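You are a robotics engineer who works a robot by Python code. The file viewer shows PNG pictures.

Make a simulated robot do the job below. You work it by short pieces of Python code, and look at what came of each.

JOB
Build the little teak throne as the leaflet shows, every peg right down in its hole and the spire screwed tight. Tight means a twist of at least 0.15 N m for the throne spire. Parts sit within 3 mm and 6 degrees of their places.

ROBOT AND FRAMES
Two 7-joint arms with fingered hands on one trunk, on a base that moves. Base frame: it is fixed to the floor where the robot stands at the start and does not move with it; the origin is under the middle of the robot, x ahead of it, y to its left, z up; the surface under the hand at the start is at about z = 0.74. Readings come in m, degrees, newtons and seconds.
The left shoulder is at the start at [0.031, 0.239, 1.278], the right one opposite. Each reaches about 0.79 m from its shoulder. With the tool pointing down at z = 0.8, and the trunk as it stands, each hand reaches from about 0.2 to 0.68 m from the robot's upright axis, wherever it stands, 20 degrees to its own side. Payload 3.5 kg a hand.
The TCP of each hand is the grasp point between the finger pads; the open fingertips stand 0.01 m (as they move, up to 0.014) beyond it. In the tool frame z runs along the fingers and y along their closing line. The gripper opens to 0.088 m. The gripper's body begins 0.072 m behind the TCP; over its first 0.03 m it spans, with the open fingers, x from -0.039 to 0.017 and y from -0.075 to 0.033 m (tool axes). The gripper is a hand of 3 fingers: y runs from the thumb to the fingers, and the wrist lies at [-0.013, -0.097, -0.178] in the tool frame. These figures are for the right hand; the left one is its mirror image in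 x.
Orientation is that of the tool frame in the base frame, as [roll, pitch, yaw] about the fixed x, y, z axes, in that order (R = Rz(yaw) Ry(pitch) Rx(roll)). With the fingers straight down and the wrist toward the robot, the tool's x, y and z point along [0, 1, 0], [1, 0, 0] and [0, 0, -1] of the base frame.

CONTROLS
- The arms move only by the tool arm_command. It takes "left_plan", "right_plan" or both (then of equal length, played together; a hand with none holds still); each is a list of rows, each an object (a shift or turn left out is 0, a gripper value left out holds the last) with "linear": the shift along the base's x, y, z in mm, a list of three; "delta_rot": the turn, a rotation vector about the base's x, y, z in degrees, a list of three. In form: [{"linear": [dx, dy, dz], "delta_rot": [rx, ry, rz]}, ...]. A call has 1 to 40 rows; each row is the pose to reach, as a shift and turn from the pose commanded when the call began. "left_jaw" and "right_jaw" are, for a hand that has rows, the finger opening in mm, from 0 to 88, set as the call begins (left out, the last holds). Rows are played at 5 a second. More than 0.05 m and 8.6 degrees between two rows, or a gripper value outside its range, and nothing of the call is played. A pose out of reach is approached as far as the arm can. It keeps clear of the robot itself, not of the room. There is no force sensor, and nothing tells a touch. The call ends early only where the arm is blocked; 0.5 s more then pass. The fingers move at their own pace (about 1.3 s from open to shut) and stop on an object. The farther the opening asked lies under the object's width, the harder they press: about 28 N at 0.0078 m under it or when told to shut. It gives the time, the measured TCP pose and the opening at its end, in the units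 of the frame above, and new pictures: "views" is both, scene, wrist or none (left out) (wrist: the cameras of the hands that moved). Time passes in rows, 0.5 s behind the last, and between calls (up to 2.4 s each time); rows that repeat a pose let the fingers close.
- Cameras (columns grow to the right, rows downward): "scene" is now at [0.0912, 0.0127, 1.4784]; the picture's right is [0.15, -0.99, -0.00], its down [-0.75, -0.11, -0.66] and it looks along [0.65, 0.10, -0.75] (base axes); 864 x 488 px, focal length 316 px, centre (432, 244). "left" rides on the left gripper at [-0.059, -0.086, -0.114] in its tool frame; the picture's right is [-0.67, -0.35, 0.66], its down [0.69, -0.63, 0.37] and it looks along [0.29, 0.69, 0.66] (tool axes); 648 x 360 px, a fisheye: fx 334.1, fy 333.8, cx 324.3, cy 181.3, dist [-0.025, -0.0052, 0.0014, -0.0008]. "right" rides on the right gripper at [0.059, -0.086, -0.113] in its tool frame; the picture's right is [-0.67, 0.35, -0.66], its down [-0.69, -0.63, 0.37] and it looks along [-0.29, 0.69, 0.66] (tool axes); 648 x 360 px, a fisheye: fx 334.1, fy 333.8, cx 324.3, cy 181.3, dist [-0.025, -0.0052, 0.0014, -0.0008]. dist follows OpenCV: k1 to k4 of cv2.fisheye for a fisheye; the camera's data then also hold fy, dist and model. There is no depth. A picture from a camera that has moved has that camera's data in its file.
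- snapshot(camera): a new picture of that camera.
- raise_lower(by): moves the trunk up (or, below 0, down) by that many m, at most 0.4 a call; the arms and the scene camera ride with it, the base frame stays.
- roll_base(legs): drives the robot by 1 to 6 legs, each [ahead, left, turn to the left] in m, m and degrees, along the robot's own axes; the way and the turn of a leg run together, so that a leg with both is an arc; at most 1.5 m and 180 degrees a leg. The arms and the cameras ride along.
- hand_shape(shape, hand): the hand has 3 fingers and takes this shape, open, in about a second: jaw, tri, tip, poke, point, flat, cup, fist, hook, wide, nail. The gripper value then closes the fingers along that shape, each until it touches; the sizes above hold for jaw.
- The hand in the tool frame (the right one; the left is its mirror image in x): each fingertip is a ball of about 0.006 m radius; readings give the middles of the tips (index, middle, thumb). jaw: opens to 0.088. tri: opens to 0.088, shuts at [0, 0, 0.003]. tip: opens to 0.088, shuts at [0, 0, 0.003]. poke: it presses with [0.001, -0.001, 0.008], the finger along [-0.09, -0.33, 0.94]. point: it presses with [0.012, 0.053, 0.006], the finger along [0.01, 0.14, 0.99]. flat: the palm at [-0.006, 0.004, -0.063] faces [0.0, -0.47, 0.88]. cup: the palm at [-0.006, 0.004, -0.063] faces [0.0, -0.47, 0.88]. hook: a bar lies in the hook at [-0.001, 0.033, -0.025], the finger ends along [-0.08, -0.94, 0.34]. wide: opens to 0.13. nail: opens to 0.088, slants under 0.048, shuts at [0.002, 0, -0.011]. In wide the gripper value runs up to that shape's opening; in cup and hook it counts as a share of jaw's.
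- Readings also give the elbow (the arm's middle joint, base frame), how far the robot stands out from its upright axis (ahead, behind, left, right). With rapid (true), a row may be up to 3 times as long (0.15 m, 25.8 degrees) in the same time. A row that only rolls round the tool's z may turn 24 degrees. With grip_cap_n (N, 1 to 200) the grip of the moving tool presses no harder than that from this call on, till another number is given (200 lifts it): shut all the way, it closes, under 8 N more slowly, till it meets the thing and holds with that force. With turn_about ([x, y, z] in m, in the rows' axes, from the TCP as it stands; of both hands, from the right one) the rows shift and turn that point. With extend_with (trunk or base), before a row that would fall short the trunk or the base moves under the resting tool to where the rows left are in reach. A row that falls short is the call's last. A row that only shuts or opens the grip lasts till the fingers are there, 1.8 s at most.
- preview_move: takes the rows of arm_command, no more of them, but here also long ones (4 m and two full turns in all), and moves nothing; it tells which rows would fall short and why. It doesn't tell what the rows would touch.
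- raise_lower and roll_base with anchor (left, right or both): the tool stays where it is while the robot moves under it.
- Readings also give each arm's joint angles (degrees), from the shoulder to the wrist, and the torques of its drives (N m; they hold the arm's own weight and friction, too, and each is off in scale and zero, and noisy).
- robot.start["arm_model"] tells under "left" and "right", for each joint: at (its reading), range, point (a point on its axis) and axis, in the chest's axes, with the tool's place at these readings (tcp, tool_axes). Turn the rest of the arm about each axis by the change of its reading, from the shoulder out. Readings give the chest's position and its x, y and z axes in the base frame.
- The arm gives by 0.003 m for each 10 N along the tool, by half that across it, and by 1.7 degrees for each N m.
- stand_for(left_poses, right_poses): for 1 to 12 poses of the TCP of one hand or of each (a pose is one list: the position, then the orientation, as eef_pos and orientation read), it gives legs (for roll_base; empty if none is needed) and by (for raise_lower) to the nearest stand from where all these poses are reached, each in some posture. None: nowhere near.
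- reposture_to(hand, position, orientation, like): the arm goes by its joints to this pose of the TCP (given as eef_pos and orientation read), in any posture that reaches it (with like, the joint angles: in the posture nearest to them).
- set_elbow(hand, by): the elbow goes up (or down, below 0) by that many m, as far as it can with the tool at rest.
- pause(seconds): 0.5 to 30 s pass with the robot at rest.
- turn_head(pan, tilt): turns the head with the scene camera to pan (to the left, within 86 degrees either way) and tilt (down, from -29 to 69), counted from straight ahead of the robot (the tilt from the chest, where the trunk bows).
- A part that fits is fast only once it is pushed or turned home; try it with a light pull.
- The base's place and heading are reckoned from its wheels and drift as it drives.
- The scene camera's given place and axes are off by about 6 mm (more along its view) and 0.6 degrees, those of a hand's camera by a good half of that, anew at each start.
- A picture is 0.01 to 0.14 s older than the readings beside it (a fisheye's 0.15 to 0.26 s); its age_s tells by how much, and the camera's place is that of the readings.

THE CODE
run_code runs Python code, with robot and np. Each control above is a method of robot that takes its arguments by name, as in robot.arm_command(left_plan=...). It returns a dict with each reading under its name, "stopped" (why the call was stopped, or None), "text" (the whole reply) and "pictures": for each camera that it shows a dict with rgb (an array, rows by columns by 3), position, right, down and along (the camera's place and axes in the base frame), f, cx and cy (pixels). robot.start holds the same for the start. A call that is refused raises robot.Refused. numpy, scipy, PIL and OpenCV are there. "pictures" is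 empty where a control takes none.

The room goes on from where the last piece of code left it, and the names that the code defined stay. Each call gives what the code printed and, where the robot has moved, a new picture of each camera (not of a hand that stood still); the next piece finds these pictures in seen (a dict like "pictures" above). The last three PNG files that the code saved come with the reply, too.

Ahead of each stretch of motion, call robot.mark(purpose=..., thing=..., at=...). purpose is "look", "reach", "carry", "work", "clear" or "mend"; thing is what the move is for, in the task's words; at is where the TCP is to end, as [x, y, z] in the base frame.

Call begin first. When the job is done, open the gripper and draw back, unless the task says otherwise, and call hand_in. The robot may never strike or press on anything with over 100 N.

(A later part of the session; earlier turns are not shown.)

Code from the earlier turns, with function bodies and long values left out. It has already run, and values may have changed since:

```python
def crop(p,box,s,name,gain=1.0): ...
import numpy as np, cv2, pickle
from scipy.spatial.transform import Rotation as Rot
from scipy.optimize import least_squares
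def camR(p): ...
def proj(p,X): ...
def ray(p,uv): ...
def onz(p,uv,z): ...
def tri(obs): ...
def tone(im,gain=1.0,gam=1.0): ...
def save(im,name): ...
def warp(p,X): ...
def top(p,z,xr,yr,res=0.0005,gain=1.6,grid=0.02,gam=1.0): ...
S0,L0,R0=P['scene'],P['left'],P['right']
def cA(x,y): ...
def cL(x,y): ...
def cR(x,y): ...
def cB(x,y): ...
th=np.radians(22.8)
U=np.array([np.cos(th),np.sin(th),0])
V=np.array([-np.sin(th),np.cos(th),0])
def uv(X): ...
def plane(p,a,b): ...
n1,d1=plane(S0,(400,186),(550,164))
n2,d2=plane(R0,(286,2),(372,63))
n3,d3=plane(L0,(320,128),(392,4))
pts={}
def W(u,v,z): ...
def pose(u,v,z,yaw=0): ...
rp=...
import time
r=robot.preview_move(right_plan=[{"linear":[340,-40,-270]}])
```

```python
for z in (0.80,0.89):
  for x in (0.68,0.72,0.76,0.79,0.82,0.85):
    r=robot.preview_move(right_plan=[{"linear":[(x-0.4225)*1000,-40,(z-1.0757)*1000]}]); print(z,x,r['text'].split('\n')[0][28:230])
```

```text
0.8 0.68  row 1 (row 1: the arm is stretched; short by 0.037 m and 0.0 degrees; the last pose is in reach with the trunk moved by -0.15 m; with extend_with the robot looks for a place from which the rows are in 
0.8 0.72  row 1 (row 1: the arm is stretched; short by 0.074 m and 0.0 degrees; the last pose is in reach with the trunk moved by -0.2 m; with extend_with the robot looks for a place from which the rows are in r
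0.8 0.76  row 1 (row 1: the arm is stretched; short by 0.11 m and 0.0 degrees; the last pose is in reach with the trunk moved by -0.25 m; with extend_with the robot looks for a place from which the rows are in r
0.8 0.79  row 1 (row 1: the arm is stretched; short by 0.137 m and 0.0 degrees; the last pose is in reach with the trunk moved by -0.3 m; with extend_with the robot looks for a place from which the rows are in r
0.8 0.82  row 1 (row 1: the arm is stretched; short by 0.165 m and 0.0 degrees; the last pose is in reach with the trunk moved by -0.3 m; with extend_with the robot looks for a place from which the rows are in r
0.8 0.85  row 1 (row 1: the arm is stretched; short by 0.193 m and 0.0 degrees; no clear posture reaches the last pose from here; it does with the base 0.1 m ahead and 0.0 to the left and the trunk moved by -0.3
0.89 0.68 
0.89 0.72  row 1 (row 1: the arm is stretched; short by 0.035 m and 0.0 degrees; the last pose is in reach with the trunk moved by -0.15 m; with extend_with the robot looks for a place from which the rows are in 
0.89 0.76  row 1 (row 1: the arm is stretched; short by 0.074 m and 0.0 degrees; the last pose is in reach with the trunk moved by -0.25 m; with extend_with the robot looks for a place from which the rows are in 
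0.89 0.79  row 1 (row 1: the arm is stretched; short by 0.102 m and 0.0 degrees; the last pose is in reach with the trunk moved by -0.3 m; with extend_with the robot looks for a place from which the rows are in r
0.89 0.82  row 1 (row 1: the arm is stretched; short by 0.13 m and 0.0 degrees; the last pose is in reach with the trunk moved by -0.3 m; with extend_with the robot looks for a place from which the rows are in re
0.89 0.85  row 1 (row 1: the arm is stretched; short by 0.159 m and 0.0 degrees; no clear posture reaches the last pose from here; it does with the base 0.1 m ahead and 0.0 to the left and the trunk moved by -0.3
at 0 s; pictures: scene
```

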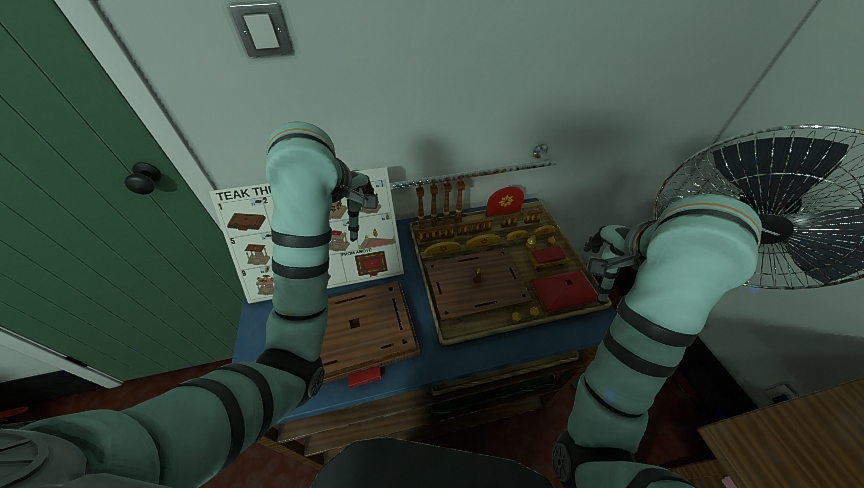

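```python
lib2=r'''
AM=robot.start['arm_model']
def fk(hand,q):
    m=AM[hand]; R=np.eye(3); t=np.zeros(3); pts=[]
    for i in range(7):
        a=np.array(m['axis'][i]); a/=np.linalg.norm(a); p=np.array(m['point'][i])
        pts.append(R@p+t)
        Ri=Rot.from_rotvec(a*np.radians(q[i]-m['at'][i])).as_matrix()
        t=R@(p-Ri@p)+t; R=R@Ri
    return R@np.array(m['tcp'])+t, R@np.array(m['tool_axes']).T, np.array(pts)
def Rof(o): return Rot.from_euler('xyz',o,degrees=True).as_matrix()
def ik(hand,pos,R,cp,cR,q0,w=0.0005):
    pc=cR.T@(np.array(pos)-cp); Rc=cR.T@R; lo,hi=np.array(AM[hand]['range']).T
    def f(q):
        p,Rr,_=fk(hand,q)
        return np.r_[(p-pc)*100,Rot.from_matrix(Rr@Rc.T).as_rotvec()*20,(q-q0)*w]
    s=least_squares(f,np.clip(q0,lo+3,hi-3),bounds=(lo+2,hi-2),max_nfev=80)
    p,Rr,pts=fk(hand,s.x)
    return s.x,np.linalg.norm(p-pc),np.degrees(np.linalg.norm(Rot.from_matrix(Rr@Rc.T).as_rotvec())),pts@cR.T+cp
'''
exec(lib2); open('lib2.py','w').write(lib2)
st=robot.start
cp=np.array(st['chest position']); cRm=np.array(st['chest axes']).T
for h in ('left','right'):
    p,R,pts=fk(h,np.array(st[h+'_joint angles'])); print(cRm@p+cp, st[h+'_eef_pos'], np.round(pts@cRm.T+cp,3))
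def stand(u,v,hd,dz,bow):
    Rz=Rot.from_euler('z',22.8+hd,degrees=True).as_matrix()
    return W(u,v,0)+Rz@np.array([-0.0188+bow,0,1.2752+dz]), Rz@Rot.from_euler('y',-1.9+np.degrees(bow/0.45),degrees=True).as_matrix()
tests=[('pil1',.785,-.162,.9,0),('pil4',.785,-.285,.9,0),('back',.785,-.44,.85,0),('srail2',.725,-.54,.79,0),('dome',.47,-.49,.78,0),('dome90',.47,-.49,.78,90),('fin',.42,-.32,.765,0),('seat',.49,.075,.79,0),('back',.57,.075,.87,0),('top',.49,.075,1.0,0),('top90',.49,.075,1.0,90),('top-45',.49,.075,1.0,-45),('top150',.49,.075,1.0,150),('pFL',.415,.18,.9,0),('pFL90',.415,.18,.9,90),('pBL',.565,.18,.96,0),('railL',.49,.18,.81,90),('railR',.49,-.03,.81,90),('frailL',.41,.14,.81,0)]
for s in [(0.04,-0.05,0,-0.22,0.09),(0.0,-0.08,25,-0.15,0.05)]:
    c,cR_=stand(*s); print(s)
    for n,u,v,z,yaw in tests:
        q,ep,er,pts=ik('right',W(u,v,z),Rof([180,0,112.8+yaw]),c,cR_,np.array(st['right_joint angles']))
        print('%7s'%n,np.round(q),round(ep,4),round(er,1),'elbow',uv(pts[3]))
```

```text
[0.47835103 0.19762724 1.08542611] [0.4812, 0.199, 1.0828] [[0.019 0.172 1.275]
 [0.03  0.239 1.278]
 [0.076 0.237 1.2  ]
 [0.209 0.229 1.034]
 [0.281 0.222 1.097]
 [0.381 0.21  1.263]
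 [0.414 0.21  1.219]]
[ 0.42100778 -0.20022584  1.07846353] [0.4225, -0.1998, 1.0757] [[ 0.019 -0.174  1.275]
 [ 0.028 -0.24   1.277]
 [ 0.062 -0.221  1.196]
 [ 0.169 -0.177  1.017]
 [ 0.236 -0.185  1.085]
 [ 0.324 -0.213  1.256]
 [ 0.357 -0.213  1.212]]
(0.04, -0.05, 0, -0.22, 0.09)
   pil1 [  73.    7.    1.   63.   36. -107.   50.] 0.0 0.0 elbow [ 0.447 -0.254  0.944]
   pil4 [  68.   17.    9.   68.   43. -109.   39.] 0.0 0.0 elbow [ 0.441 -0.315  0.931]
   back [ 63.  30.  16.  55.  47. -94.  17.] 0.0 0.0 elbow [ 0.424 -0.39   0.934]
 srail2 [ 51.  35.  26.  58.  52. -91.   4.] 0.0 0.0 elbow [ 0.377 -0.433  0.895]
   dome [  18.   10.   49.  126.   79. -138.   24.] 0.0 0.0 elbow [ 0.22  -0.358  0.762]
 dome90 [  17.   46.   25.   91.  155. -161.  -12.] 0.0 0.0 elbow [ 0.225 -0.51   0.855]
    fin [  -2.   38.   -0.  142.   64. -109.   64.] 0.026 4.8 elbow [ 0.13  -0.477  0.812]
   seat [  37.  -21.  -43.   98.   22. -134.   95.] 0.0 0.0 elbow [ 0.274 -0.146  0.81 ]
   back [  59.  -21.  -26.   87.   34. -139.   94.] 0.0 0.0 elbow [ 0.348 -0.129  0.874]
    top [  66.  -21.  -28.  103.   57. -162.  114.] 0.0398 13.2 elbow [ 0.363 -0.12   0.899]
  top90 [  76.   -9.  -13.   95.  116. -153.   51.] 0.0 0.0 elbow [ 0.419 -0.163  0.942]
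 top-45 [  64.  -21.  -33.   97.   43. -162.  144.] 0.0776 29.1 elbow [ 0.357 -0.121  0.89 ]
 top150 [  92.   -3.  -23.   62.  162. -162.    7.] 0.0 0.0 elbow [ 0.446 -0.165  1.024]
    pFL [  96.  -15.  -61.   84.  105. -157.  168.] 0.0 0.0 elbow [ 0.403 -0.099  1.011]
  pFL90 [  63.  -21.  -33.   91.   80. -125.   33.] 0.0 0.0 elbow [ 0.356 -0.121  0.889]
    pBL [  96.  -21.  -30.   56.   58. -134.  112.] 0.0 0.0 elbow [ 0.39  -0.082  1.017]
  railL [  58.  -21.  -27.   73.   66. -106.    4.] 0.0 0.0 elbow [ 0.347 -0.129  0.873]
  railR [  37.  -12.  -10.  110.  102. -159.   24.] 0.0 0.0 elbow [ 0.3   -0.201  0.798]
 frailL [  53.  -21.  -60.   93.   63. -162.  144.] 0.0026 0.9 elbow [ 0.318 -0.128  0.849]
(0.0, -0.08, 25, -0.15, 0.05)
   pil1 [ 51.  26.  12.  67.  35. -99.  47.] 0.0 0.0 elbow [ 0.434 -0.252  0.969]
   pil4 [ 44.  34.  23.  69.  42. -99.  34.] 0.0 0.0 elbow [ 0.425 -0.312  0.963]
   back [ 38.  47.  31.  50.  49. -81.  10.] 0.0 0.0 elbow [ 0.413 -0.381  0.983]
 srail2 [ 26.  48.  42.  47.  55. -75.  -7.] 0.0 0.0 elbow [ 0.372 -0.424  0.962]
   dome [  -4.    9.   66.  117.   68. -110.    6.] 0.0 0.0 elbow [ 0.167 -0.348  0.831]
 dome90 [  -4.   38.   53.   82.  141. -162.  -26.] 0.0 0.0 elbow [ 0.231 -0.461  0.899]
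    fin [-20.  -8.  31. 140.  43. -96.  21.] 0.0 0.0 elbow [ 0.059 -0.287  0.839]
   seat [  26.   -5.  -25.   99.   16. -121.   92.] 0.0 0.0 elbow [ 0.263 -0.167  0.853]
   back [  42.   -5.  -11.   93.   23. -126.   85.] 0.0 0.0 elbow [ 0.323 -0.131  0.898]
    top [  49.  -21.   -6.  109.   29. -162.   95.] 0.0066 2.2 elbow [ 0.282 -0.057  0.932]
  top90 [  53.    8.   -2.  104.  111. -154.   46.] 0.0 0.0 elbow [ 0.396 -0.156  0.947]
 top-45 [  50.  -21.   -7.   96.   13. -162.  130.] 0.0412 13.9 elbow [ 0.284 -0.053  0.937]
 top150 [  67.   20.  -17.   76.  157. -161.    6.] 0.0 0.0 elbow [ 0.448 -0.167  1.026]
    pFL [  44.  -21.  -29.   90.   30. -151.  118.] 0.0 0.0 elbow [ 0.26  -0.063  0.916]
  pFL90 [  41.  -17.   -8.   98.   63. -130.   16.] 0.0 0.0 elbow [ 0.276 -0.087  0.902]
    pBL [  66.  -12.   -7.   70.   24. -131.   95.] 0.0 0.0 elbow [ 0.346 -0.048  0.992]
  railL [  42.  -10.   -4.   77.   55. -104.   -8.] 0.0 0.0 elbow [ 0.309 -0.111  0.902]
  railR [  24.   -8.   17.  110.   84. -146.   -2.] 0.0 0.0 elbow [ 0.257 -0.177  0.848]
 frailL [  27.  -16.  -35.   95.   13. -131.  105.] 0.0 0.0 elbow [ 0.229 -0.119  0.866]
at 0 s; pictures: none, as the robot has not moved
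```

```python
print('cabinet foot',uv(onz(S0,(545,408),0.0)),uv(onz(S0,(470,423),0.0)),uv(onz(S0,(470,423),0.08)), 'desk',np.round(onz(S0,(699,428),0.74),3))
lo,hi=np.array(AM['right']['range']).T
def best(pos,yaws,c,cR_,hand='right'):
    out=None
    for yaw in yaws:
        q,ep,er,pts=ik(hand,pos,Rof([180,0,112.8+yaw]),c,cR_,np.array([45,15,5,90,55,-125,45.]),w=0.001)
        m=min(np.min(q-lo),np.min(hi-q)) if ep<0.001 and er<0.5 else -ep*1000-er
        if q[3]<38: m=min(m,q[3]-30)
        if out is None or m>out[0]: out=(m,yaw,q,pts)
    return out
picks=[('pil1',.785,-.162,.9,[0]),('pil4',.785,-.285,.9,[0]),('back',.785,-.44,.85,[0]),('srail2',.725,-.54,.79,[0]),('dome',.47,-.49,.78,[0,90]),('fin',.42,-.32,.765,[0,90])]
places=[('seat',.49,.075,.79,[0]),('back',.57,.075,.87,[0]),('roof',.49,.075,.98,[0,90]),('pFL',.415,.18,.92,[0,90]),('pBL',.565,.18,.96,[0,90]),('railL',.49,.18,.81,[90]),('frailL',.41,.14,.81,[0]),('crestF',.42,.075,.97,[0]),('crestB',.56,.075,.97,[0])]
t0=time.time()
for s in [(0.04,0.0,0),(0.04,0.06,0),(0.0,-0.05,25),(0.0,0.02,25),(-0.01,-0.08,45),(-0.01,-0.02,45),(0.0,-0.1,67),(0.03,-0.1,90)]:
  for dz,bow in [(0,0),(-0.1,0.015),(-0.2,0.055)]:
    c,cR_=stand(*s,dz,bow)
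    print(s,dz,' '.join('%s:%d'%(n,best(W(u,v,z),y,c,cR_)[0]) for n,u,v,z,y in picks+places))
print(time.time()-t0)
```

```text
cabinet foot [ 0.318 -0.572  0.   ] [ 0.343 -0.244  0.   ] [ 0.329 -0.232  0.08 ] desk [ 0.311 -0.504  0.74 ]
(0.04, 0.0, 0) 0 pil1:-52 pil4:-51 back:-96 srail2:-109 dome:46 fin:41 seat:12 back:11 roof:12 pFL:5 pBL:-1 railL:-18 frailL:7 crestF:10 crestB:11
(0.04, 0.0, 0) -0.1 pil1:-18 pil4:-19 back:-51 srail2:-57 dome:44 fin:27 seat:14 back:11 roof:13 pFL:5 pBL:2 railL:2 frailL:6 crestF:2 crestB:6
(0.04, 0.0, 0) -0.2 pil1:36 pil4:46 back:-18 srail2:-18 dome:33 fin:21 seat:8 back:5 roof:26 pFL:11 pBL:5 railL:4 frailL:2 crestF:10 crestB:2
(0.04, 0.06, 0) 0 pil1:-49 pil4:-58 back:-114 srail2:-133 dome:51 fin:42 seat:20 back:18 roof:17 pFL:12 pBL:7 railL:-2 frailL:16 crestF:16 crestB:17
(0.04, 0.06, 0) -0.1 pil1:-19 pil4:-21 back:-69 srail2:-82 dome:50 fin:31 seat:21 back:17 roof:23 pFL:11 pBL:9 railL:9 frailL:14 crestF:2 crestB:11
(0.04, 0.06, 0) -0.2 pil1:41 pil4:40 back:-23 srail2:-30 dome:45 fin:17 seat:13 back:8 roof:30 pFL:18 pBL:10 railL:10 frailL:3 crestF:10 crestB:14
(0.0, -0.05, 25) 0 pil1:-19 pil4:-19 back:-47 srail2:-62 dome:40 fin:35 seat:24 back:26 roof:26 pFL:20 pBL:17 railL:0 frailL:15 crestF:14 crestB:23
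(0.0, -0.05, 25) -0.1 pil1:47 pil4:47 back:-18 srail2:-18 dome:37 fin:19 seat:23 back:24 roof:30 pFL:19 pBL:24 railL:20 frailL:13 crestF:2 crestB:17
(0.0, -0.05, 25) -0.2 pil1:55 pil4:57 back:47 srail2:43 dome:26 fin:22 seat:14 back:14 roof:32 pFL:26 pBL:25 railL:22 frailL:2 crestF:-41 crestB:4
(0.0, 0.02, 25) 0 pil1:-18 pil4:-18 back:-68 srail2:-91 dome:46 fin:38 seat:30 back:31 roof:31 pFL:25 pBL:27 railL:23 frailL:23 crestF:19 crestB:27
(0.0, 0.02, 25) -0.1 pil1:49 pil4:41 back:-30 srail2:-46 dome:44 fin:23 seat:28 back:28 roof:30 pFL:26 pBL:27 railL:25 frailL:19 crestF:2 crestB:19
(0.0, 0.02, 25) -0.2 pil1:55 pil4:61 back:-9 srail2:-18 dome:40 fin:18 seat:18 back:15 roof:27 pFL:24 pBL:25 railL:27 frailL:6 crestF:-41 crestB:4
(-0.01, -0.08, 45) 0 pil1:51 pil4:49 back:-19 srail2:-37 dome:39 fin:28 seat:32 back:35 roof:36 pFL:31 pBL:36 railL:31 frailL:23 crestF:16 crestB:30
(-0.01, -0.08, 45) -0.1 pil1:63 pil4:67 back:38 srail2:-12 dome:28 fin:20 seat:28 back:30 roof:30 pFL:31 pBL:38 railL:33 frailL:17 crestF:2 crestB:21
(-0.01, -0.08, 45) -0.2 pil1:44 pil4:47 back:56 srail2:47 dome:28 fin:22 seat:17 back:19 roof:22 pFL:23 pBL:26 railL:34 frailL:5 crestF:-34 crestB:4
(-0.01, -0.02, 45) 0 pil1:52 pil4:43 back:-36 srail2:-64 dome:36 fin:34 seat:32 back:36 roof:32 pFL:34 pBL:38 railL:33 frailL:27 crestF:16 crestB:31
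(-0.01, -0.02, 45) -0.1 pil1:65 pil4:62 back:-18 srail2:-26 dome:35 fin:16 seat:30 back:31 roof:24 pFL:25 pBL:34 railL:34 frailL:21 crestF:3 crestB:20
(-0.01, -0.02, 45) -0.2 pil1:45 pil4:51 back:37 srail2:-18 dome:41 fin:18 seat:10 back:16 roof:17 pFL:13 pBL:29 railL:29 frailL:8 crestF:-43 crestB:2
(0.0, -0.1, 67) 0 pil1:59 pil4:53 back:-18 srail2:-31 dome:19 fin:19 seat:32 back:35 roof:22 pFL:31 pBL:44 railL:39 frailL:26 crestF:11 crestB:27
(0.0, -0.1, 67) -0.1 pil1:56 pil4:58 back:42 srail2:-16 dome:17 fin:19 seat:24 back:25 roof:14 pFL:18 pBL:32 railL:37 frailL:18 crestF:-5 crestB:16
(0.0, -0.1, 67) -0.2 pil1:35 pil4:42 back:40 srail2:5 dome:22 fin:19 seat:4 back:10 roof:10 pFL:6 pBL:31 railL:21 frailL:7 crestF:-31 crestB:2
(0.03, -0.1, 90) 0 pil1:39 pil4:28 back:-18 srail2:-57 dome:11 fin:-13 seat:20 back:22 roof:7 pFL:13 pBL:31 railL:29 frailL:20 crestF:-31 crestB:8
(0.03, -0.1, 90) -0.1 pil1:43 pil4:29 back:0 srail2:-30 dome:7 fin:-15 seat:9 back:7 roof:2 pFL:2 pBL:24 railL:22 frailL:9 crestF:-72 crestB:-11
(0.03, -0.1, 90) -0.2 pil1:39 pil4:24 back:-15 srail2:-31 dome:10 fin:-11 seat:-36 back:-19 roof:2 pFL:-26 pBL:21 railL:7 frailL:-46 crestF:-90 crestB:-17
156.95947003364563
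at 0 s; pictures: none, as the robot has not moved
```

```python
DB=[]   # all pictures with readings
def keep(r,tag):
    rd={k:v for k,v in r.items() if k not in('pictures','text')}
    for k,p in r['pictures'].items():
        p=dict(p); p['cam']=k; p['tag']=tag; p['rd']=rd; DB.append(p)
    return r
keep(robot.start,'start')
def snap(cam,tag):
    r=keep(robot.snapshot(camera=cam),tag); return DB[-1]
robot.mark(purpose="reach",thing="seat",at=[0.47,0.0,1.08])
r=robot.roll_base(legs=[[0,-0.03,23]]); print(r['text'])
S1=snap('scene','mid');L1=snap('left','mid');R1=snap('right','mid')
print(robot.snapshot(camera='left').keys())
```

```text
time: 2.7
left_eef_pos: [0.3739, 0.3413, 1.0822]
left_orientation: [-179.8, 0.0, 112.8]
left_gripper_width: 0.0879
left_shape: jaw
left_fingertips: [[-0.0053, 0.0486, 0.0018], [0.0088, 0.0491, 0.0031], [0.0009, -0.0493, 0.0007]]
left_joint angles: [33.9, 1.5, 4.8, 117.7, 56.2, -145.5, 61.9]
left_joint torques: [9.52, 1.14, -0.64, 3.25, 0.12, 0.13, -0.08]
left_elbow: [0.1097, 0.2667, 1.0361]
right_eef_pos: [0.4743, -0.0487, 1.0751]
right_orientation: [-180.0, -0.1, 112.7]
right_gripper_width: 0.0876
right_shape: jaw
right_fingertips: [[0.0045, 0.0487, 0.0016], [-0.009, 0.05, 0.0029], [0.0002, -0.05, 0.0014]]
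right_joint angles: [27.0, -6.8, 6.1, 130.4, 58.5, -157.3, 63.4]
right_joint torques: [8.84, -0.64, -0.26, 3.17, 0.06, 0.16, 0.14]
right_elbow: [0.2369, -0.1401, 1.0089]
trunk travel left (down, up): [-0.35, 0.104]
robot x, y, heading: [0.0047, -0.0296, 22.9]
stands out: [0.546, 0.26, 0.302, 0.307]
chest position: [-0.0116, -0.0362, 1.2748]
chest axes: [[0.9217, 0.3866, -0.0326], [-0.3868, 0.9222, 0.0], [0.0301, 0.0126, 0.9995]]
head pan, tilt: [8.5, 47.1]
dict_keys(['stopped', 'text', 'taken', 'pictures'])
at 3 s; pictures: scene, right, left
```

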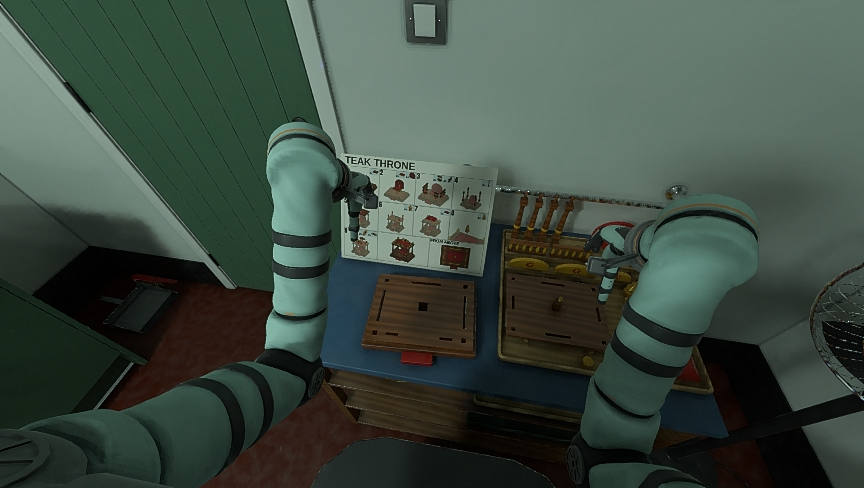

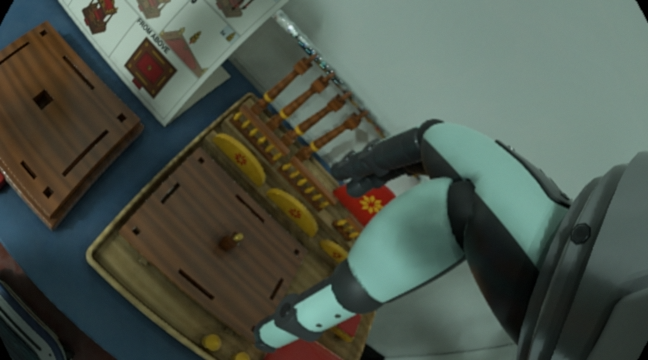

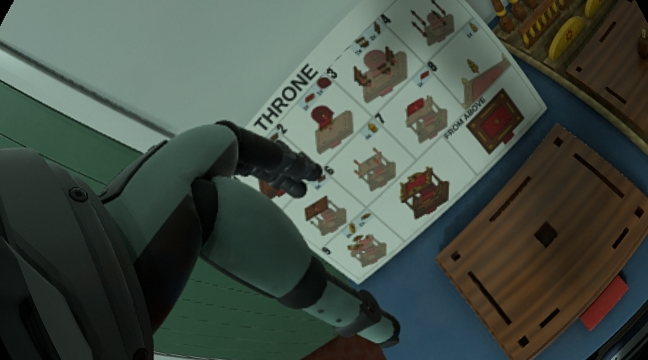

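```python
def avg(cam,tag,n=6):
    ps=[robot.snapshot(camera=cam)['pictures'][cam] for i in range(n)]
    p=dict(ps[-1]); p['rgb']=np.round(np.mean([q['rgb'].astype(float) for q in ps],0)).astype(np.uint8)
    p['cam']=cam;p['tag']=tag; p['diff']=float(np.abs(ps[0]['rgb'].astype(float)-ps[-1]['rgb']).mean())
    return p
La=avg('left','mid'); print(La['diff'],La['position'],L1['position'])
BR=tri([(S1,(483,277)),(L1,(548,110)),(R1,(165,126))]);BL=tri([(S1,(342,257)),(L1,(361,284))]);TR=tri([(S1,(498,167)),(R1,(289,0))])
print(uv(BR[0]),BR[1],uv(BL[0]),BL[1],uv(TR[0]),TR[1])
b0=W(0.626,0.335,0.743); b1=W(0.627,-0.073,0.743); up=W(0.781,0,0.997)-W(0.627,0,0.743)
def leaf(p,a0,a1,c0,c1,n):
    a=np.linspace(a0,a1,n); c=np.linspace(c1,c0,int(n*(c1-c0)*0.297/((a1-a0)*0.408)))
    X=b0+a[None,:,None]*(b1-b0)+c[:,None,None]*up
    return warp(p,X)
save(tone(leaf(La,-0.03,1.03,-0.03,1.0,1600),1.7),'a.png')
```

```text
4.318588534522177 [0.3176 0.2528 1.1963] [0.3176 0.2528 1.1963]
[ 0.631 -0.079  0.732] [[-0.7, -1.7], [0.2, -0.5], [-1.4, 2.9]] [0.638 0.345 0.731] [[0.3, 0.1], [-0.5, 0.2]] [ 0.812 -0.079  0.963] [[-2.9, 4.1], [8.1, -2.0]]
at 3 s; pictures: a.png
```

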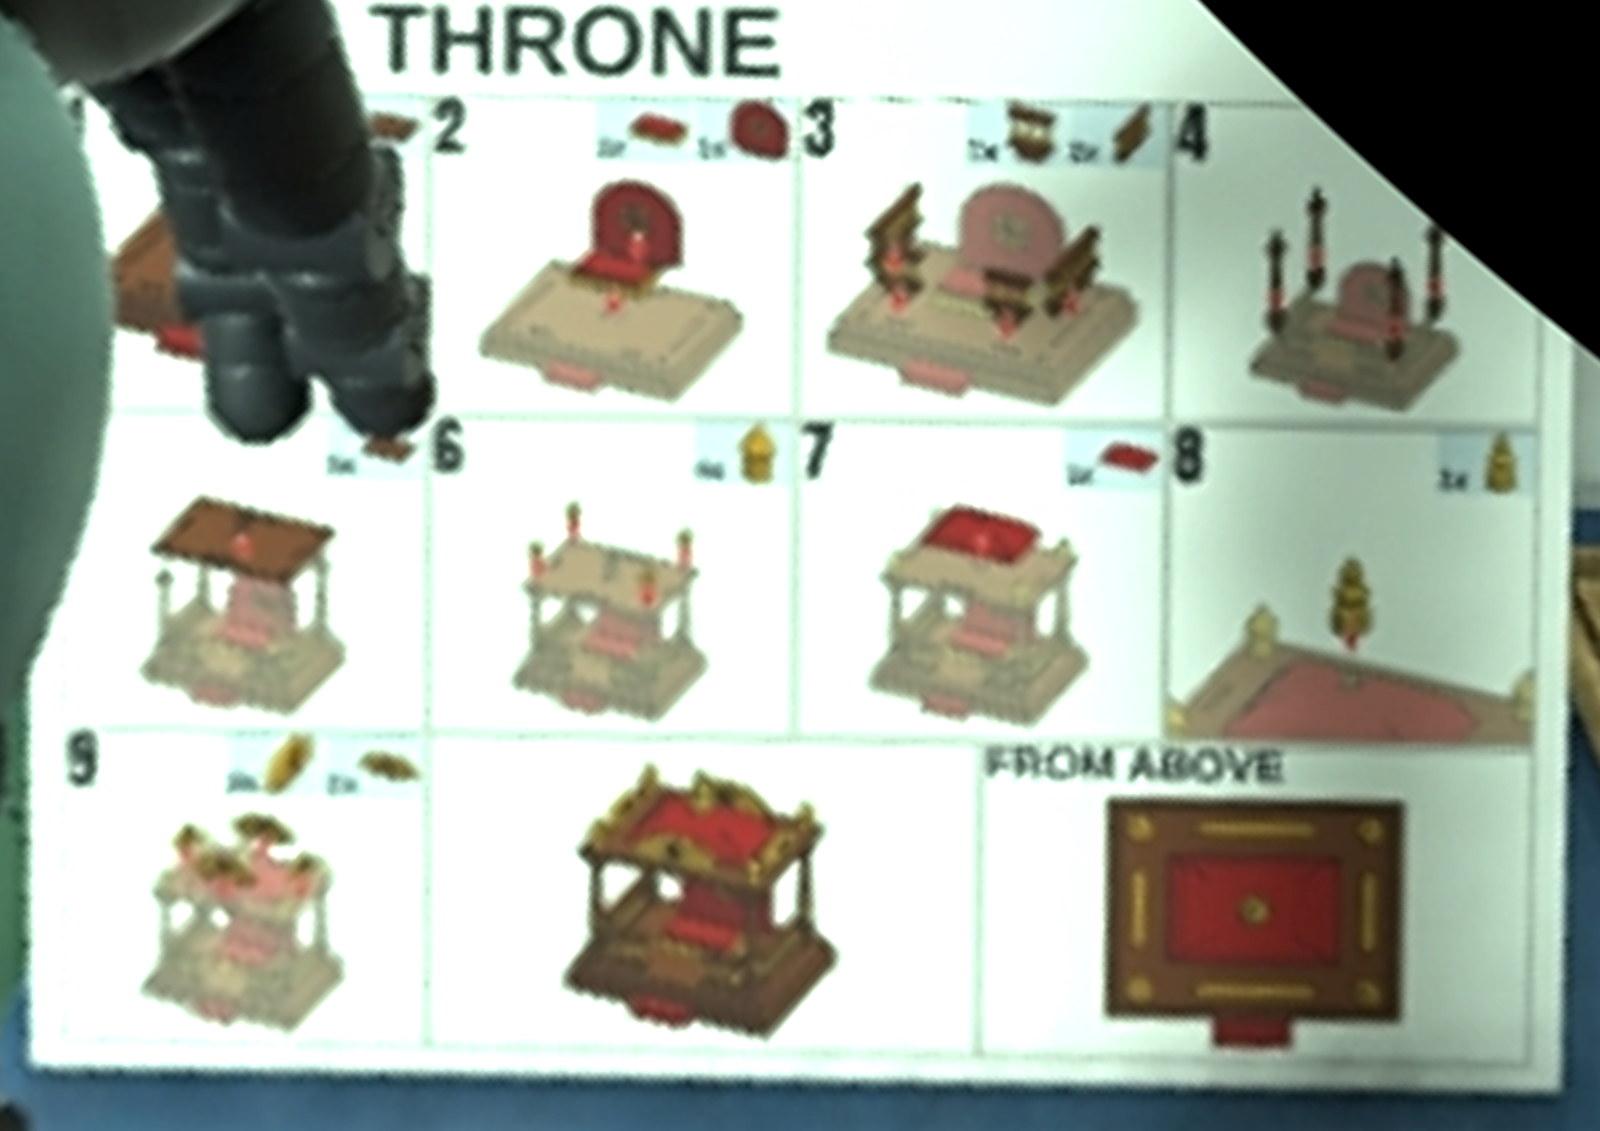

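```python
Ra=avg('right','mid'); Sa=avg('scene','mid')
rd_mid={k:v for k,v in r.items() if k not in('pictures','text')}
MID=dict(L=La,R=Ra,S=Sa)
r=robot.roll_base(legs=[[0,-0.03,25]]); print(r['text'])
LAST=r
S2=avg('scene','st2',4);R2=avg('right','st2',4)
```

```text
time: 4.3
left_eef_pos: [0.2049, 0.4343, 1.0835]
left_orientation: [-179.9, 0.1, 137.4]
left_gripper_width: 0.0879
left_shape: jaw
left_fingertips: [[-0.0053, 0.0486, 0.0018], [0.0088, 0.0491, 0.0031], [0.0009, -0.0493, 0.0007]]
left_joint angles: [33.9, 1.5, 4.9, 117.7, 56.3, -145.4, 61.9]
left_joint torques: [10.3, 0.87, -0.61, 3.11, 0.08, 0.13, -0.05]
left_elbow: [-0.0042, 0.2569, 1.0328]
right_eef_pos: [0.4579, 0.1229, 1.0771]
right_orientation: [-179.9, 0.1, 137.3]
right_gripper_width: 0.0876
right_shape: jaw
right_fingertips: [[0.0045, 0.0487, 0.0016], [-0.009, 0.05, 0.0029], [0.0002, -0.05, 0.0014]]
right_joint angles: [27.0, -6.8, 6.1, 130.4, 58.4, -157.3, 63.4]
right_joint torques: [7.94, 0.18, -0.12, 3.43, 0.07, 0.25, 0.13]
right_elbow: [0.2835, -0.0573, 1.0132]
trunk travel left (down, up): [-0.35, 0.104]
robot x, y, heading: [0.0252, -0.0509, 47.3]
stands out: [0.546, 0.261, 0.302, 0.306]
chest position: [0.0097, -0.0667, 1.2763]
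chest axes: [[0.6781, 0.7342, -0.0327], [-0.7346, 0.6785, -0.0003], [0.0219, 0.0242, 0.9995]]
head pan, tilt: [8.5, 47.1]
at 4 s; pictures: scene, right, left
```

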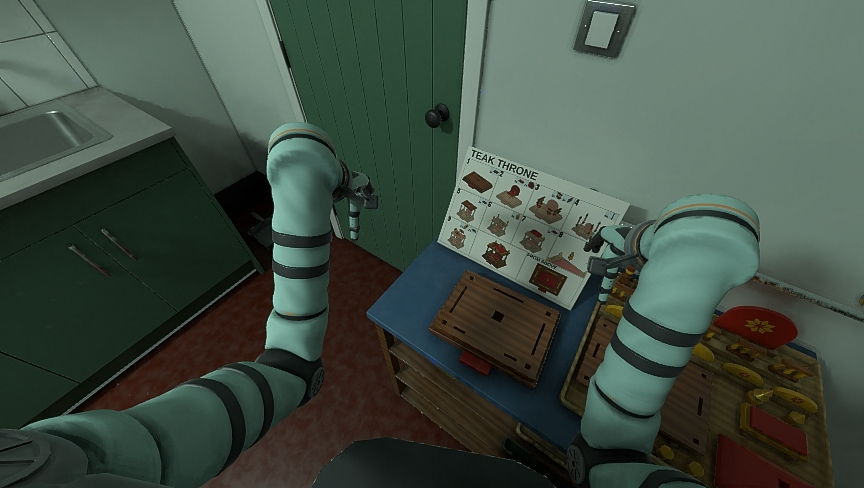

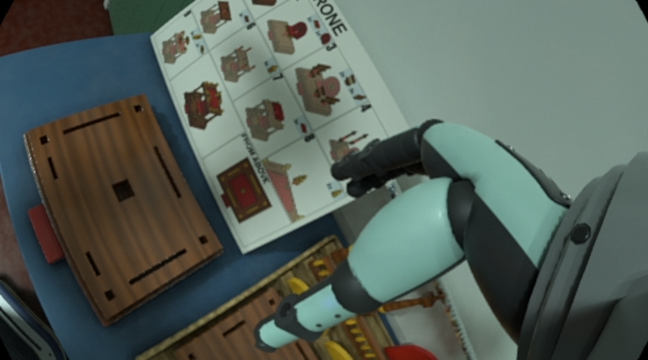

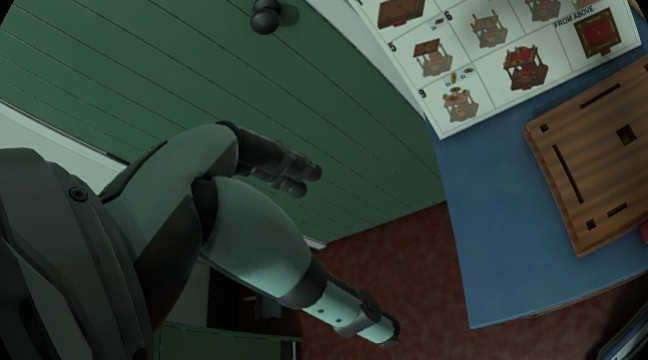

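```python
L2=avg('left','st2',4)
ST2=dict(L=L2,R=R2,S=S2)
def rd(r): return {k:v for k,v in r.items() if k not in('pictures','text')}
for p in ST2.values(): p['rd']=rd(LAST)
for p in MID.values(): p['rd']=rd_mid
r=robot.turn_head(pan=-32,tilt=50)
S2b=avg('scene','st2b',4); S2b['rd']=rd(r)
r=robot.raise_lower(by=-0.17); print(r['text']); LAST=r
def shots(tag,cams='RLS',n=5):
    out={}
    for c in cams:
        p=avg({'R':'right','L':'left','S':'scene'}[c],tag,n); p['rd']=rd(LAST); out[c]=p
    SH[tag]=out; return out
SH={'start':dict(S=S0,L=L0,R=R0),'mid':MID,'st2':ST2,'st2b':dict(S=S2b)}
for p in SH['start'].values(): p['rd']=rd(robot.start)
for c,n in zip('SLR',('scene','left','right')): SH['start'][c]['cam']=n
o=shots('low')
```

```text
time: 8.4
left_eef_pos: [0.203, 0.4338, 0.9143]
left_orientation: [179.8, 0.1, 137.5]
left_gripper_width: 0.0879
left_shape: jaw
left_fingertips: [[-0.0053, 0.0486, 0.0018], [0.0088, 0.0491, 0.0031], [0.0009, -0.0493, 0.0007]]
left_joint angles: [41.2, 32.5, -10.3, 130.6, 88.6, -150.2, 100.4]
left_joint torques: [8.75, 3.83, 3.25, 1.35, -0.15, 0.06, -0.04]
left_elbow: [-0.0707, 0.3889, 0.8882]
right_eef_pos: [0.4611, 0.1279, 0.8625]
right_orientation: [-174.5, 0.0, 137.3]
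right_gripper_width: 0.0876
right_shape: jaw
right_fingertips: [[0.0045, 0.0487, 0.0016], [-0.009, 0.05, 0.0029], [0.0002, -0.05, 0.0014]]
right_joint angles: [30.0, -12.1, 8.9, 135.6, 58.8, -163.7, 62.6]
right_joint torques: [6.81, -0.76, -1.2, 2.77, 0.1, 0.24, 0.15]
right_elbow: [0.2709, -0.0333, 0.8184]
trunk travel left (down, up): [-0.18, 0.274]
robot x, y, heading: [0.0251, -0.0508, 47.3]
stands out: [0.544, 0.261, 0.441, 0.31]
chest position: [0.0455, -0.0308, 1.1008]
chest axes: [[0.6649, 0.7196, -0.2003], [-0.7346, 0.6785, -0.0006], [0.1355, 0.1475, 0.9797]]
head pan, tilt: [-32.0, 50.0]
at 8 s; pictures: scene, right, left
```

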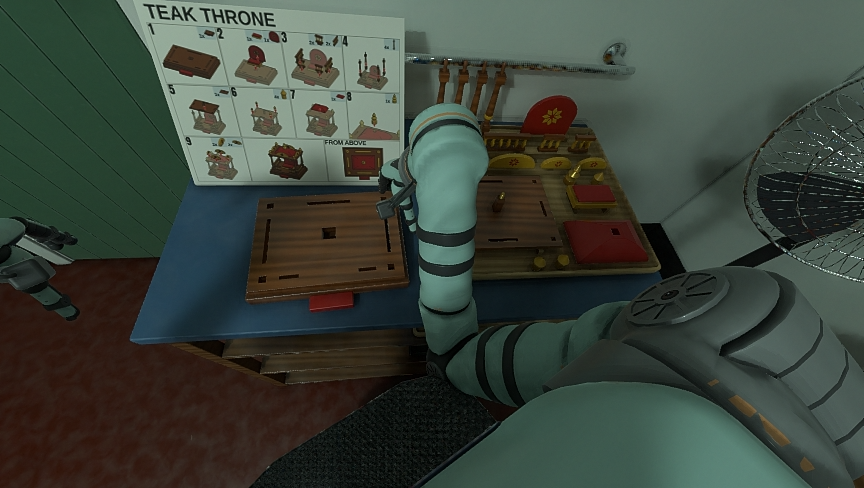

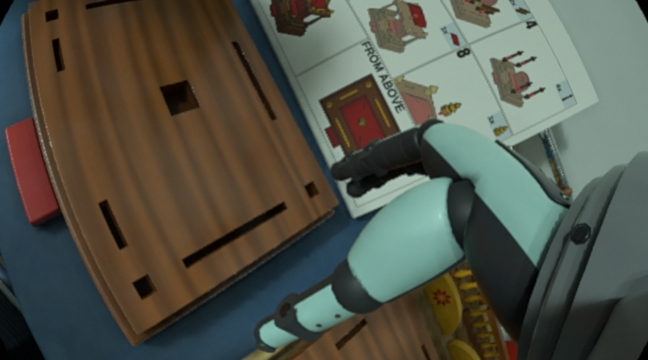

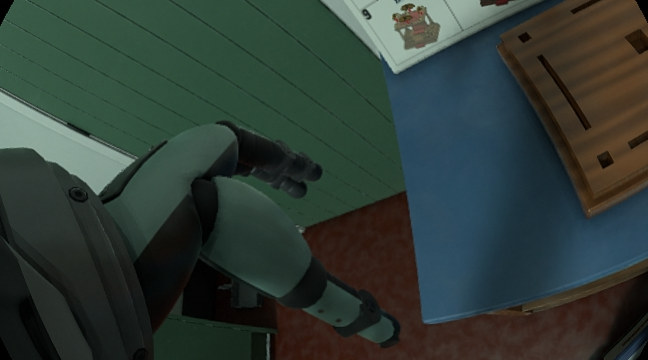

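```python
def topuv(p,z,ur,vr,res=0.00025,gain=1.6,grid=0.01,gam=1.0):
    us=np.arange(ur[1],ur[0],-res); vs=np.arange(vr[1],vr[0],-res)
    X=us[:,None,None]*U+vs[None,:,None]*V+np.array([0,0,z])
    im=tone(warp(p,X),gain,gam).copy()
    if grid:
        for x in np.arange(np.ceil(ur[0]/grid)*grid,ur[1],grid):
            r=int(round((ur[1]-x)/res)); cv2.putText(im,'%.0f'%(x*1000),(2,r+4),0,0.4,(0,255,255),1)
            for y in np.arange(np.ceil(vr[0]/grid)*grid,vr[1],grid):
                c=int(round((vr[1]-y)/res)); cv2.circle(im,(c,r),1,(0,255,255),-1)
        for y in np.arange(np.ceil(vr[0]/grid)*grid,vr[1],grid):
            c=int(round((vr[1]-y)/res)); cv2.putText(im,'%.0f'%(y*1000),(c-14,12),0,0.4,(0,255,255),1)
    return im
print(uv(tri([(o['S'],(329,233)),(o['R'],(180,98)),(o['L'],(638,41))])[0]),uv(tri([(o['S'],(391,267)),(o['R'],(144,287))])[0]))
save(topuv(o['R'],0.772,(0.36,0.61),(-0.09,0.24),gain=2),'a.png')
save(topuv(SH['st2']['R'],0.772,(0.36,0.61),(-0.09,0.24),gain=2),'b.png')
```

```text
[0.489 0.065 0.774] [ 0.411 -0.046  0.771]
at 8 s; pictures: a.png, b.png
```

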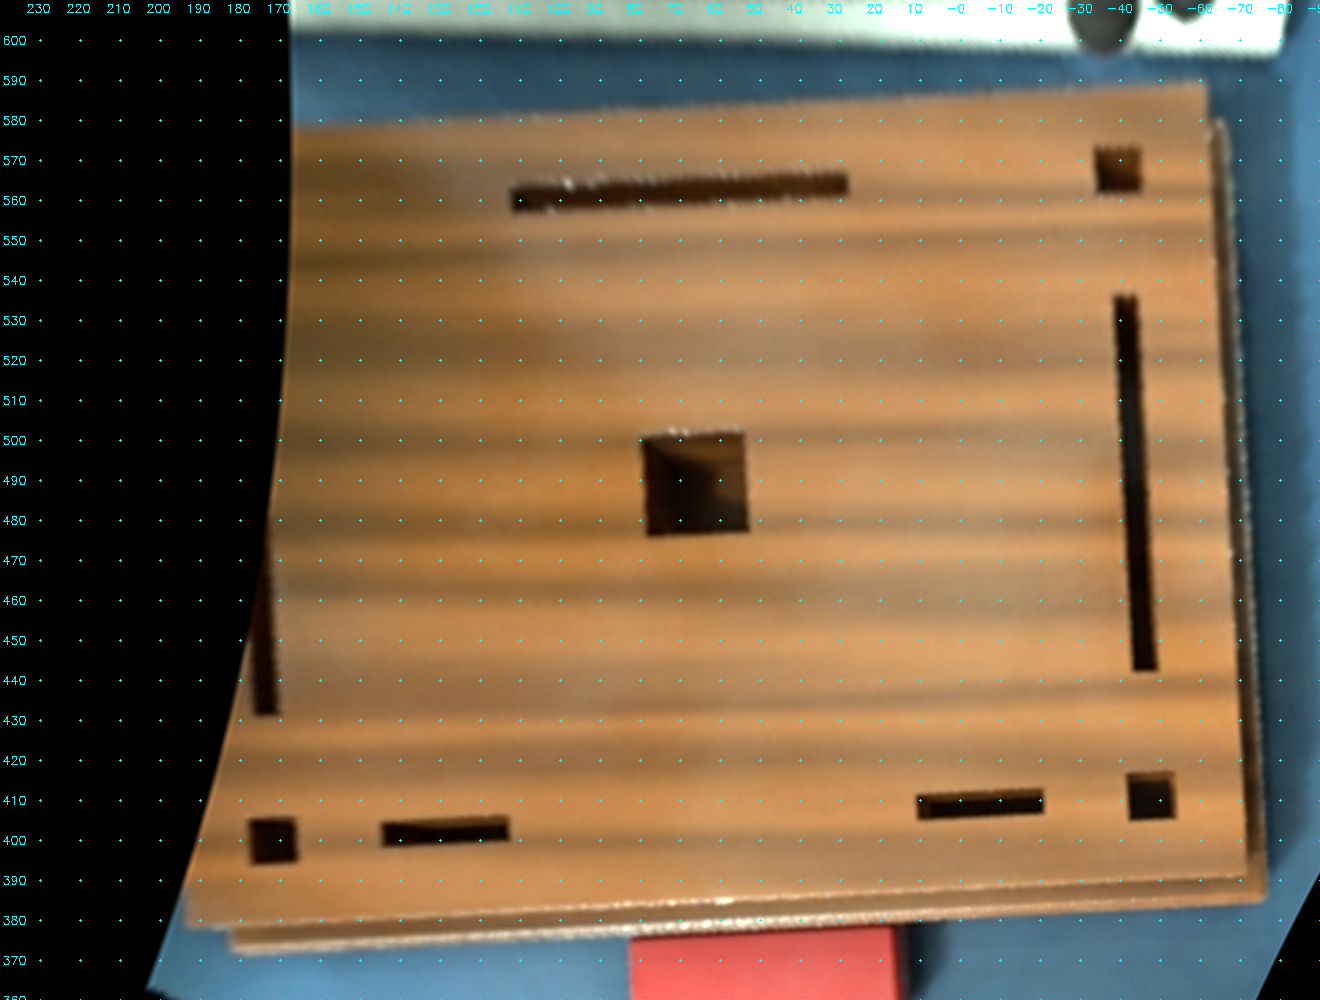

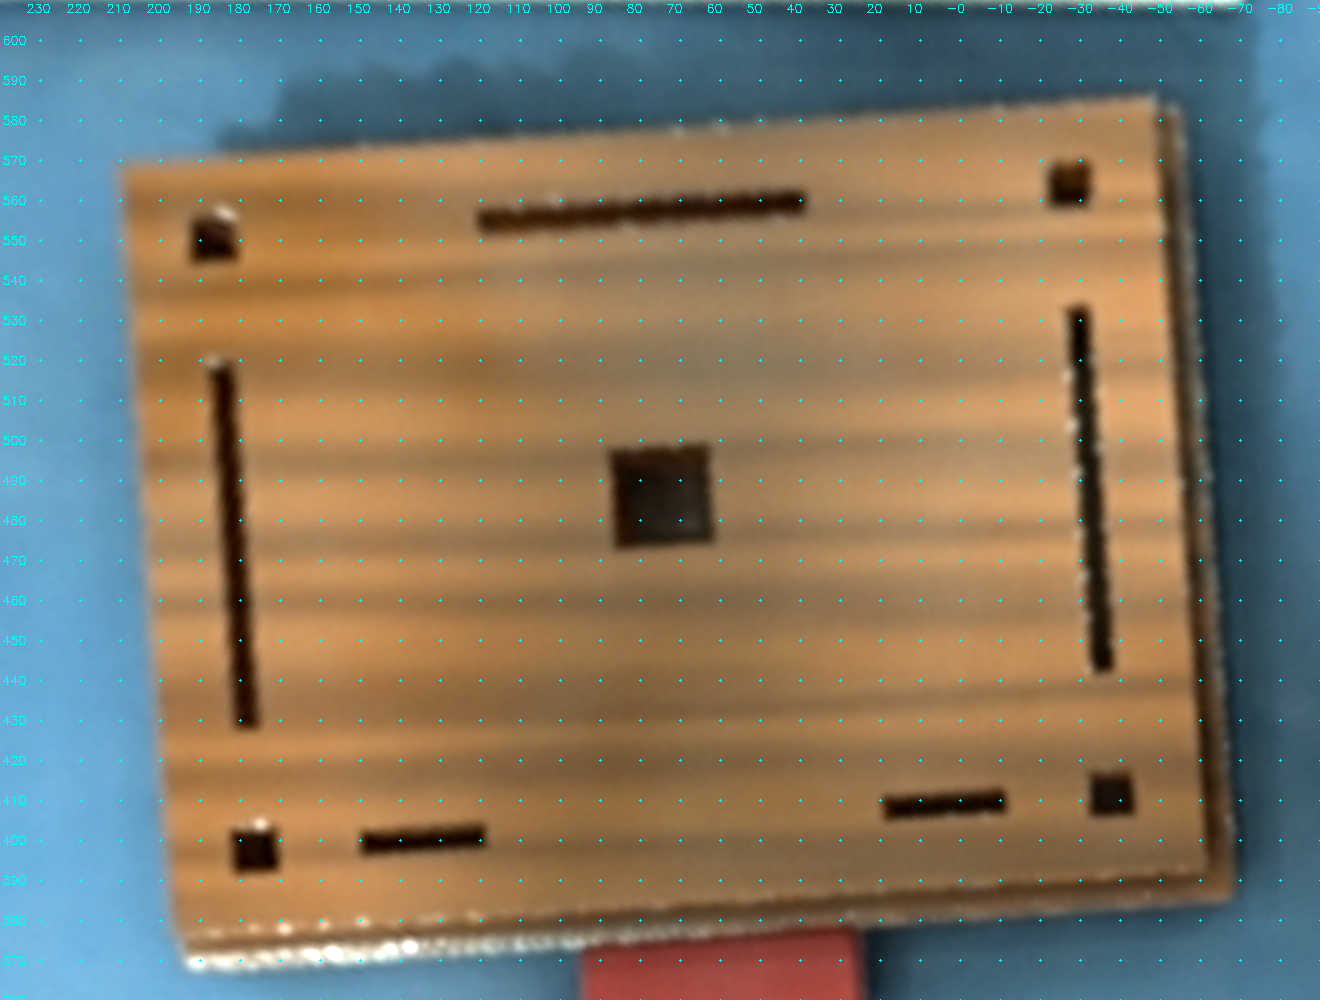

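```python
ims=[topuv(SH[t][c],0.776,(0.36,0.61),(-0.09,0.24),res=0.0005,gain=2,grid=0.02) for t,c in [('st2','L'),('low','L'),('st2b','S'),('low','S'),('st2','S'),('mid','S')]]
save(np.vstack([np.hstack(ims[:2]),np.hstack(ims[2:4]),np.hstack(ims[4:6])]),'a.png')
for t in ('st2','low'):
    p=SH[t]['R']; Rt=Rof(p['rd']['right_orientation']); print(Rt.T@(p['position']-np.array(p['rd']['right_eef_pos'])), np.round(camR(p)@Rt,4))
```

```text
[ 0.05918918 -0.08683765 -0.11285209] [[-0.6714  0.3492 -0.6536]
 [-0.6848 -0.6296  0.367 ]
 [-0.2834  0.694   0.6618]]
[ 0.05844025 -0.08501137 -0.1143786 ] [[-0.6689  0.35   -0.6557]
 [-0.6861 -0.6302  0.3636]
 [-0.2859  0.6932  0.6617]]
at 8 s; pictures: a.png
```

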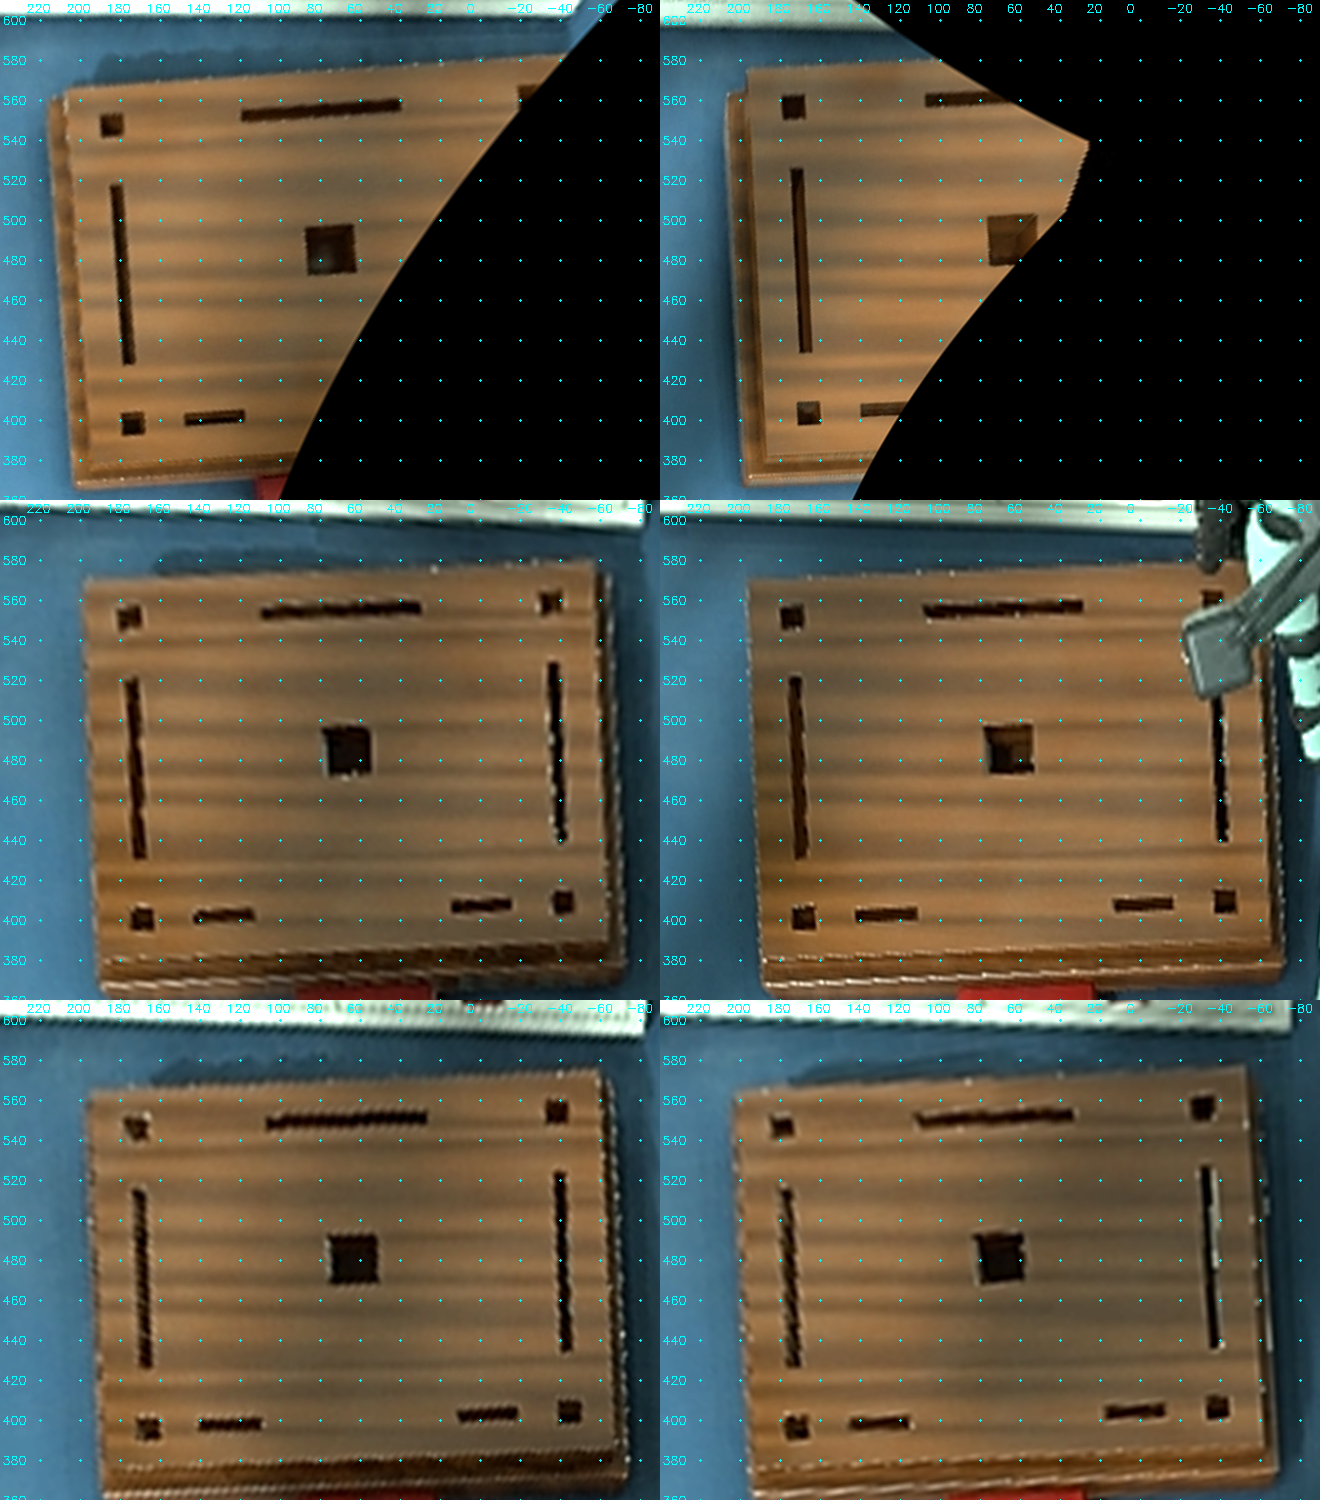

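```python
r=robot.snapshot(camera='right'); print(r['text'],r['taken'],r['pictures']['right']['age_s'],r['pictures']['right']['position'])
r=robot.snapshot(camera='right'); print(r['text'],r['taken'],r['pictures']['right']['age_s'],r['pictures']['right']['position'])
print(SH['low']['R']['position'],SH['low']['R']['age_s'],SH['st2']['R']['age_s'])
r=robot.pause(seconds=0.5); LAST=r; print(r['text'])
o2=shots('low2')
print(o2['R']['position'],o2['R']['age_s'])
for c in 'RLS':
    a=cv2.cvtColor(o[c]['rgb'],cv2.COLOR_RGB2GRAY).astype(np.float32); b=cv2.cvtColor(o2[c]['rgb'],cv2.COLOR_RGB2GRAY).astype(np.float32)
    sl=(slice(0,250),slice(0,300)) if c=='R' else (slice(0,250),slice(380,640))
    print(c,cv2.phaseCorrelate(a[sl],b[sl]),o[c]['position']-o2[c]['position'],o[c]['along']-o2[c]['along'])
```

```text
taken  0.23 [0.3682 0.1134 0.9845]
taken  0.23 [0.3682 0.1134 0.9845]
[0.3682 0.1134 0.9845] 0.23 0.233
time: 8.9
left_eef_pos: [0.2034, 0.4337, 0.9134]
left_orientation: [179.9, 0.2, 137.5]
left_gripper_width: 0.0879
left_shape: jaw
left_fingertips: [[-0.0053, 0.0486, 0.0018], [0.0088, 0.0491, 0.0031], [0.0009, -0.0493, 0.0007]]
left_joint angles: [41.2, 32.4, -10.2, 130.4, 88.5, -150.1, 100.2]
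left_joint torques: [8.44, 3.74, 3.03, 1.87, -0.1, 0.02, -0.1]
left_elbow: [-0.0725, 0.385, 0.8873]
right_eef_pos: [0.4636, 0.128, 0.861]
right_orientation: [-174.3, -0.1, 137.2]
right_gripper_width: 0.0876
right_shape: jaw
right_fingertips: [[0.0045, 0.0487, 0.0016], [-0.009, 0.05, 0.0029], [0.0002, -0.05, 0.0014]]
right_joint angles: [30.0, -11.9, 8.8, 135.5, 58.7, -163.6, 62.6]
right_joint torques: [6.54, -0.82, -1.23, 3.12, 0.07, 0.28, 0.13]
right_elbow: [0.2709, -0.0333, 0.8184]
trunk travel left (down, up): [-0.18, 0.274]
robot x, y, heading: [0.0251, -0.0509, 47.3]
stands out: [0.545, 0.261, 0.44, 0.31]
chest position: [0.0449, -0.0299, 1.1005]
chest axes: [[0.6648, 0.7195, -0.2011], [-0.7346, 0.6785, -0.0006], [0.136, 0.1481, 0.9796]]
head pan, tilt: [-32.0, 50.0]
[0.37   0.1136 0.9823] 0.24
R ((0.5544142003881802, -1.8734065592210243), 0.6604304489135742) [-0.0018 -0.0002  0.0022] [0.0004 0.0005 0.0006]
L ((-0.1366884894966347, 1.5054262691001838), 0.9755360176368996) [ 0.0012 -0.0022  0.0018] [0.0013 0.0031 0.0037]
S ((-0.00886675283905447, -0.06325045012241048), 0.9703115240026403) [-6.e-04 -7.e-04  1.e-04] [0.0004 0.0005 0.0003]
at 9 s; pictures: scene
```

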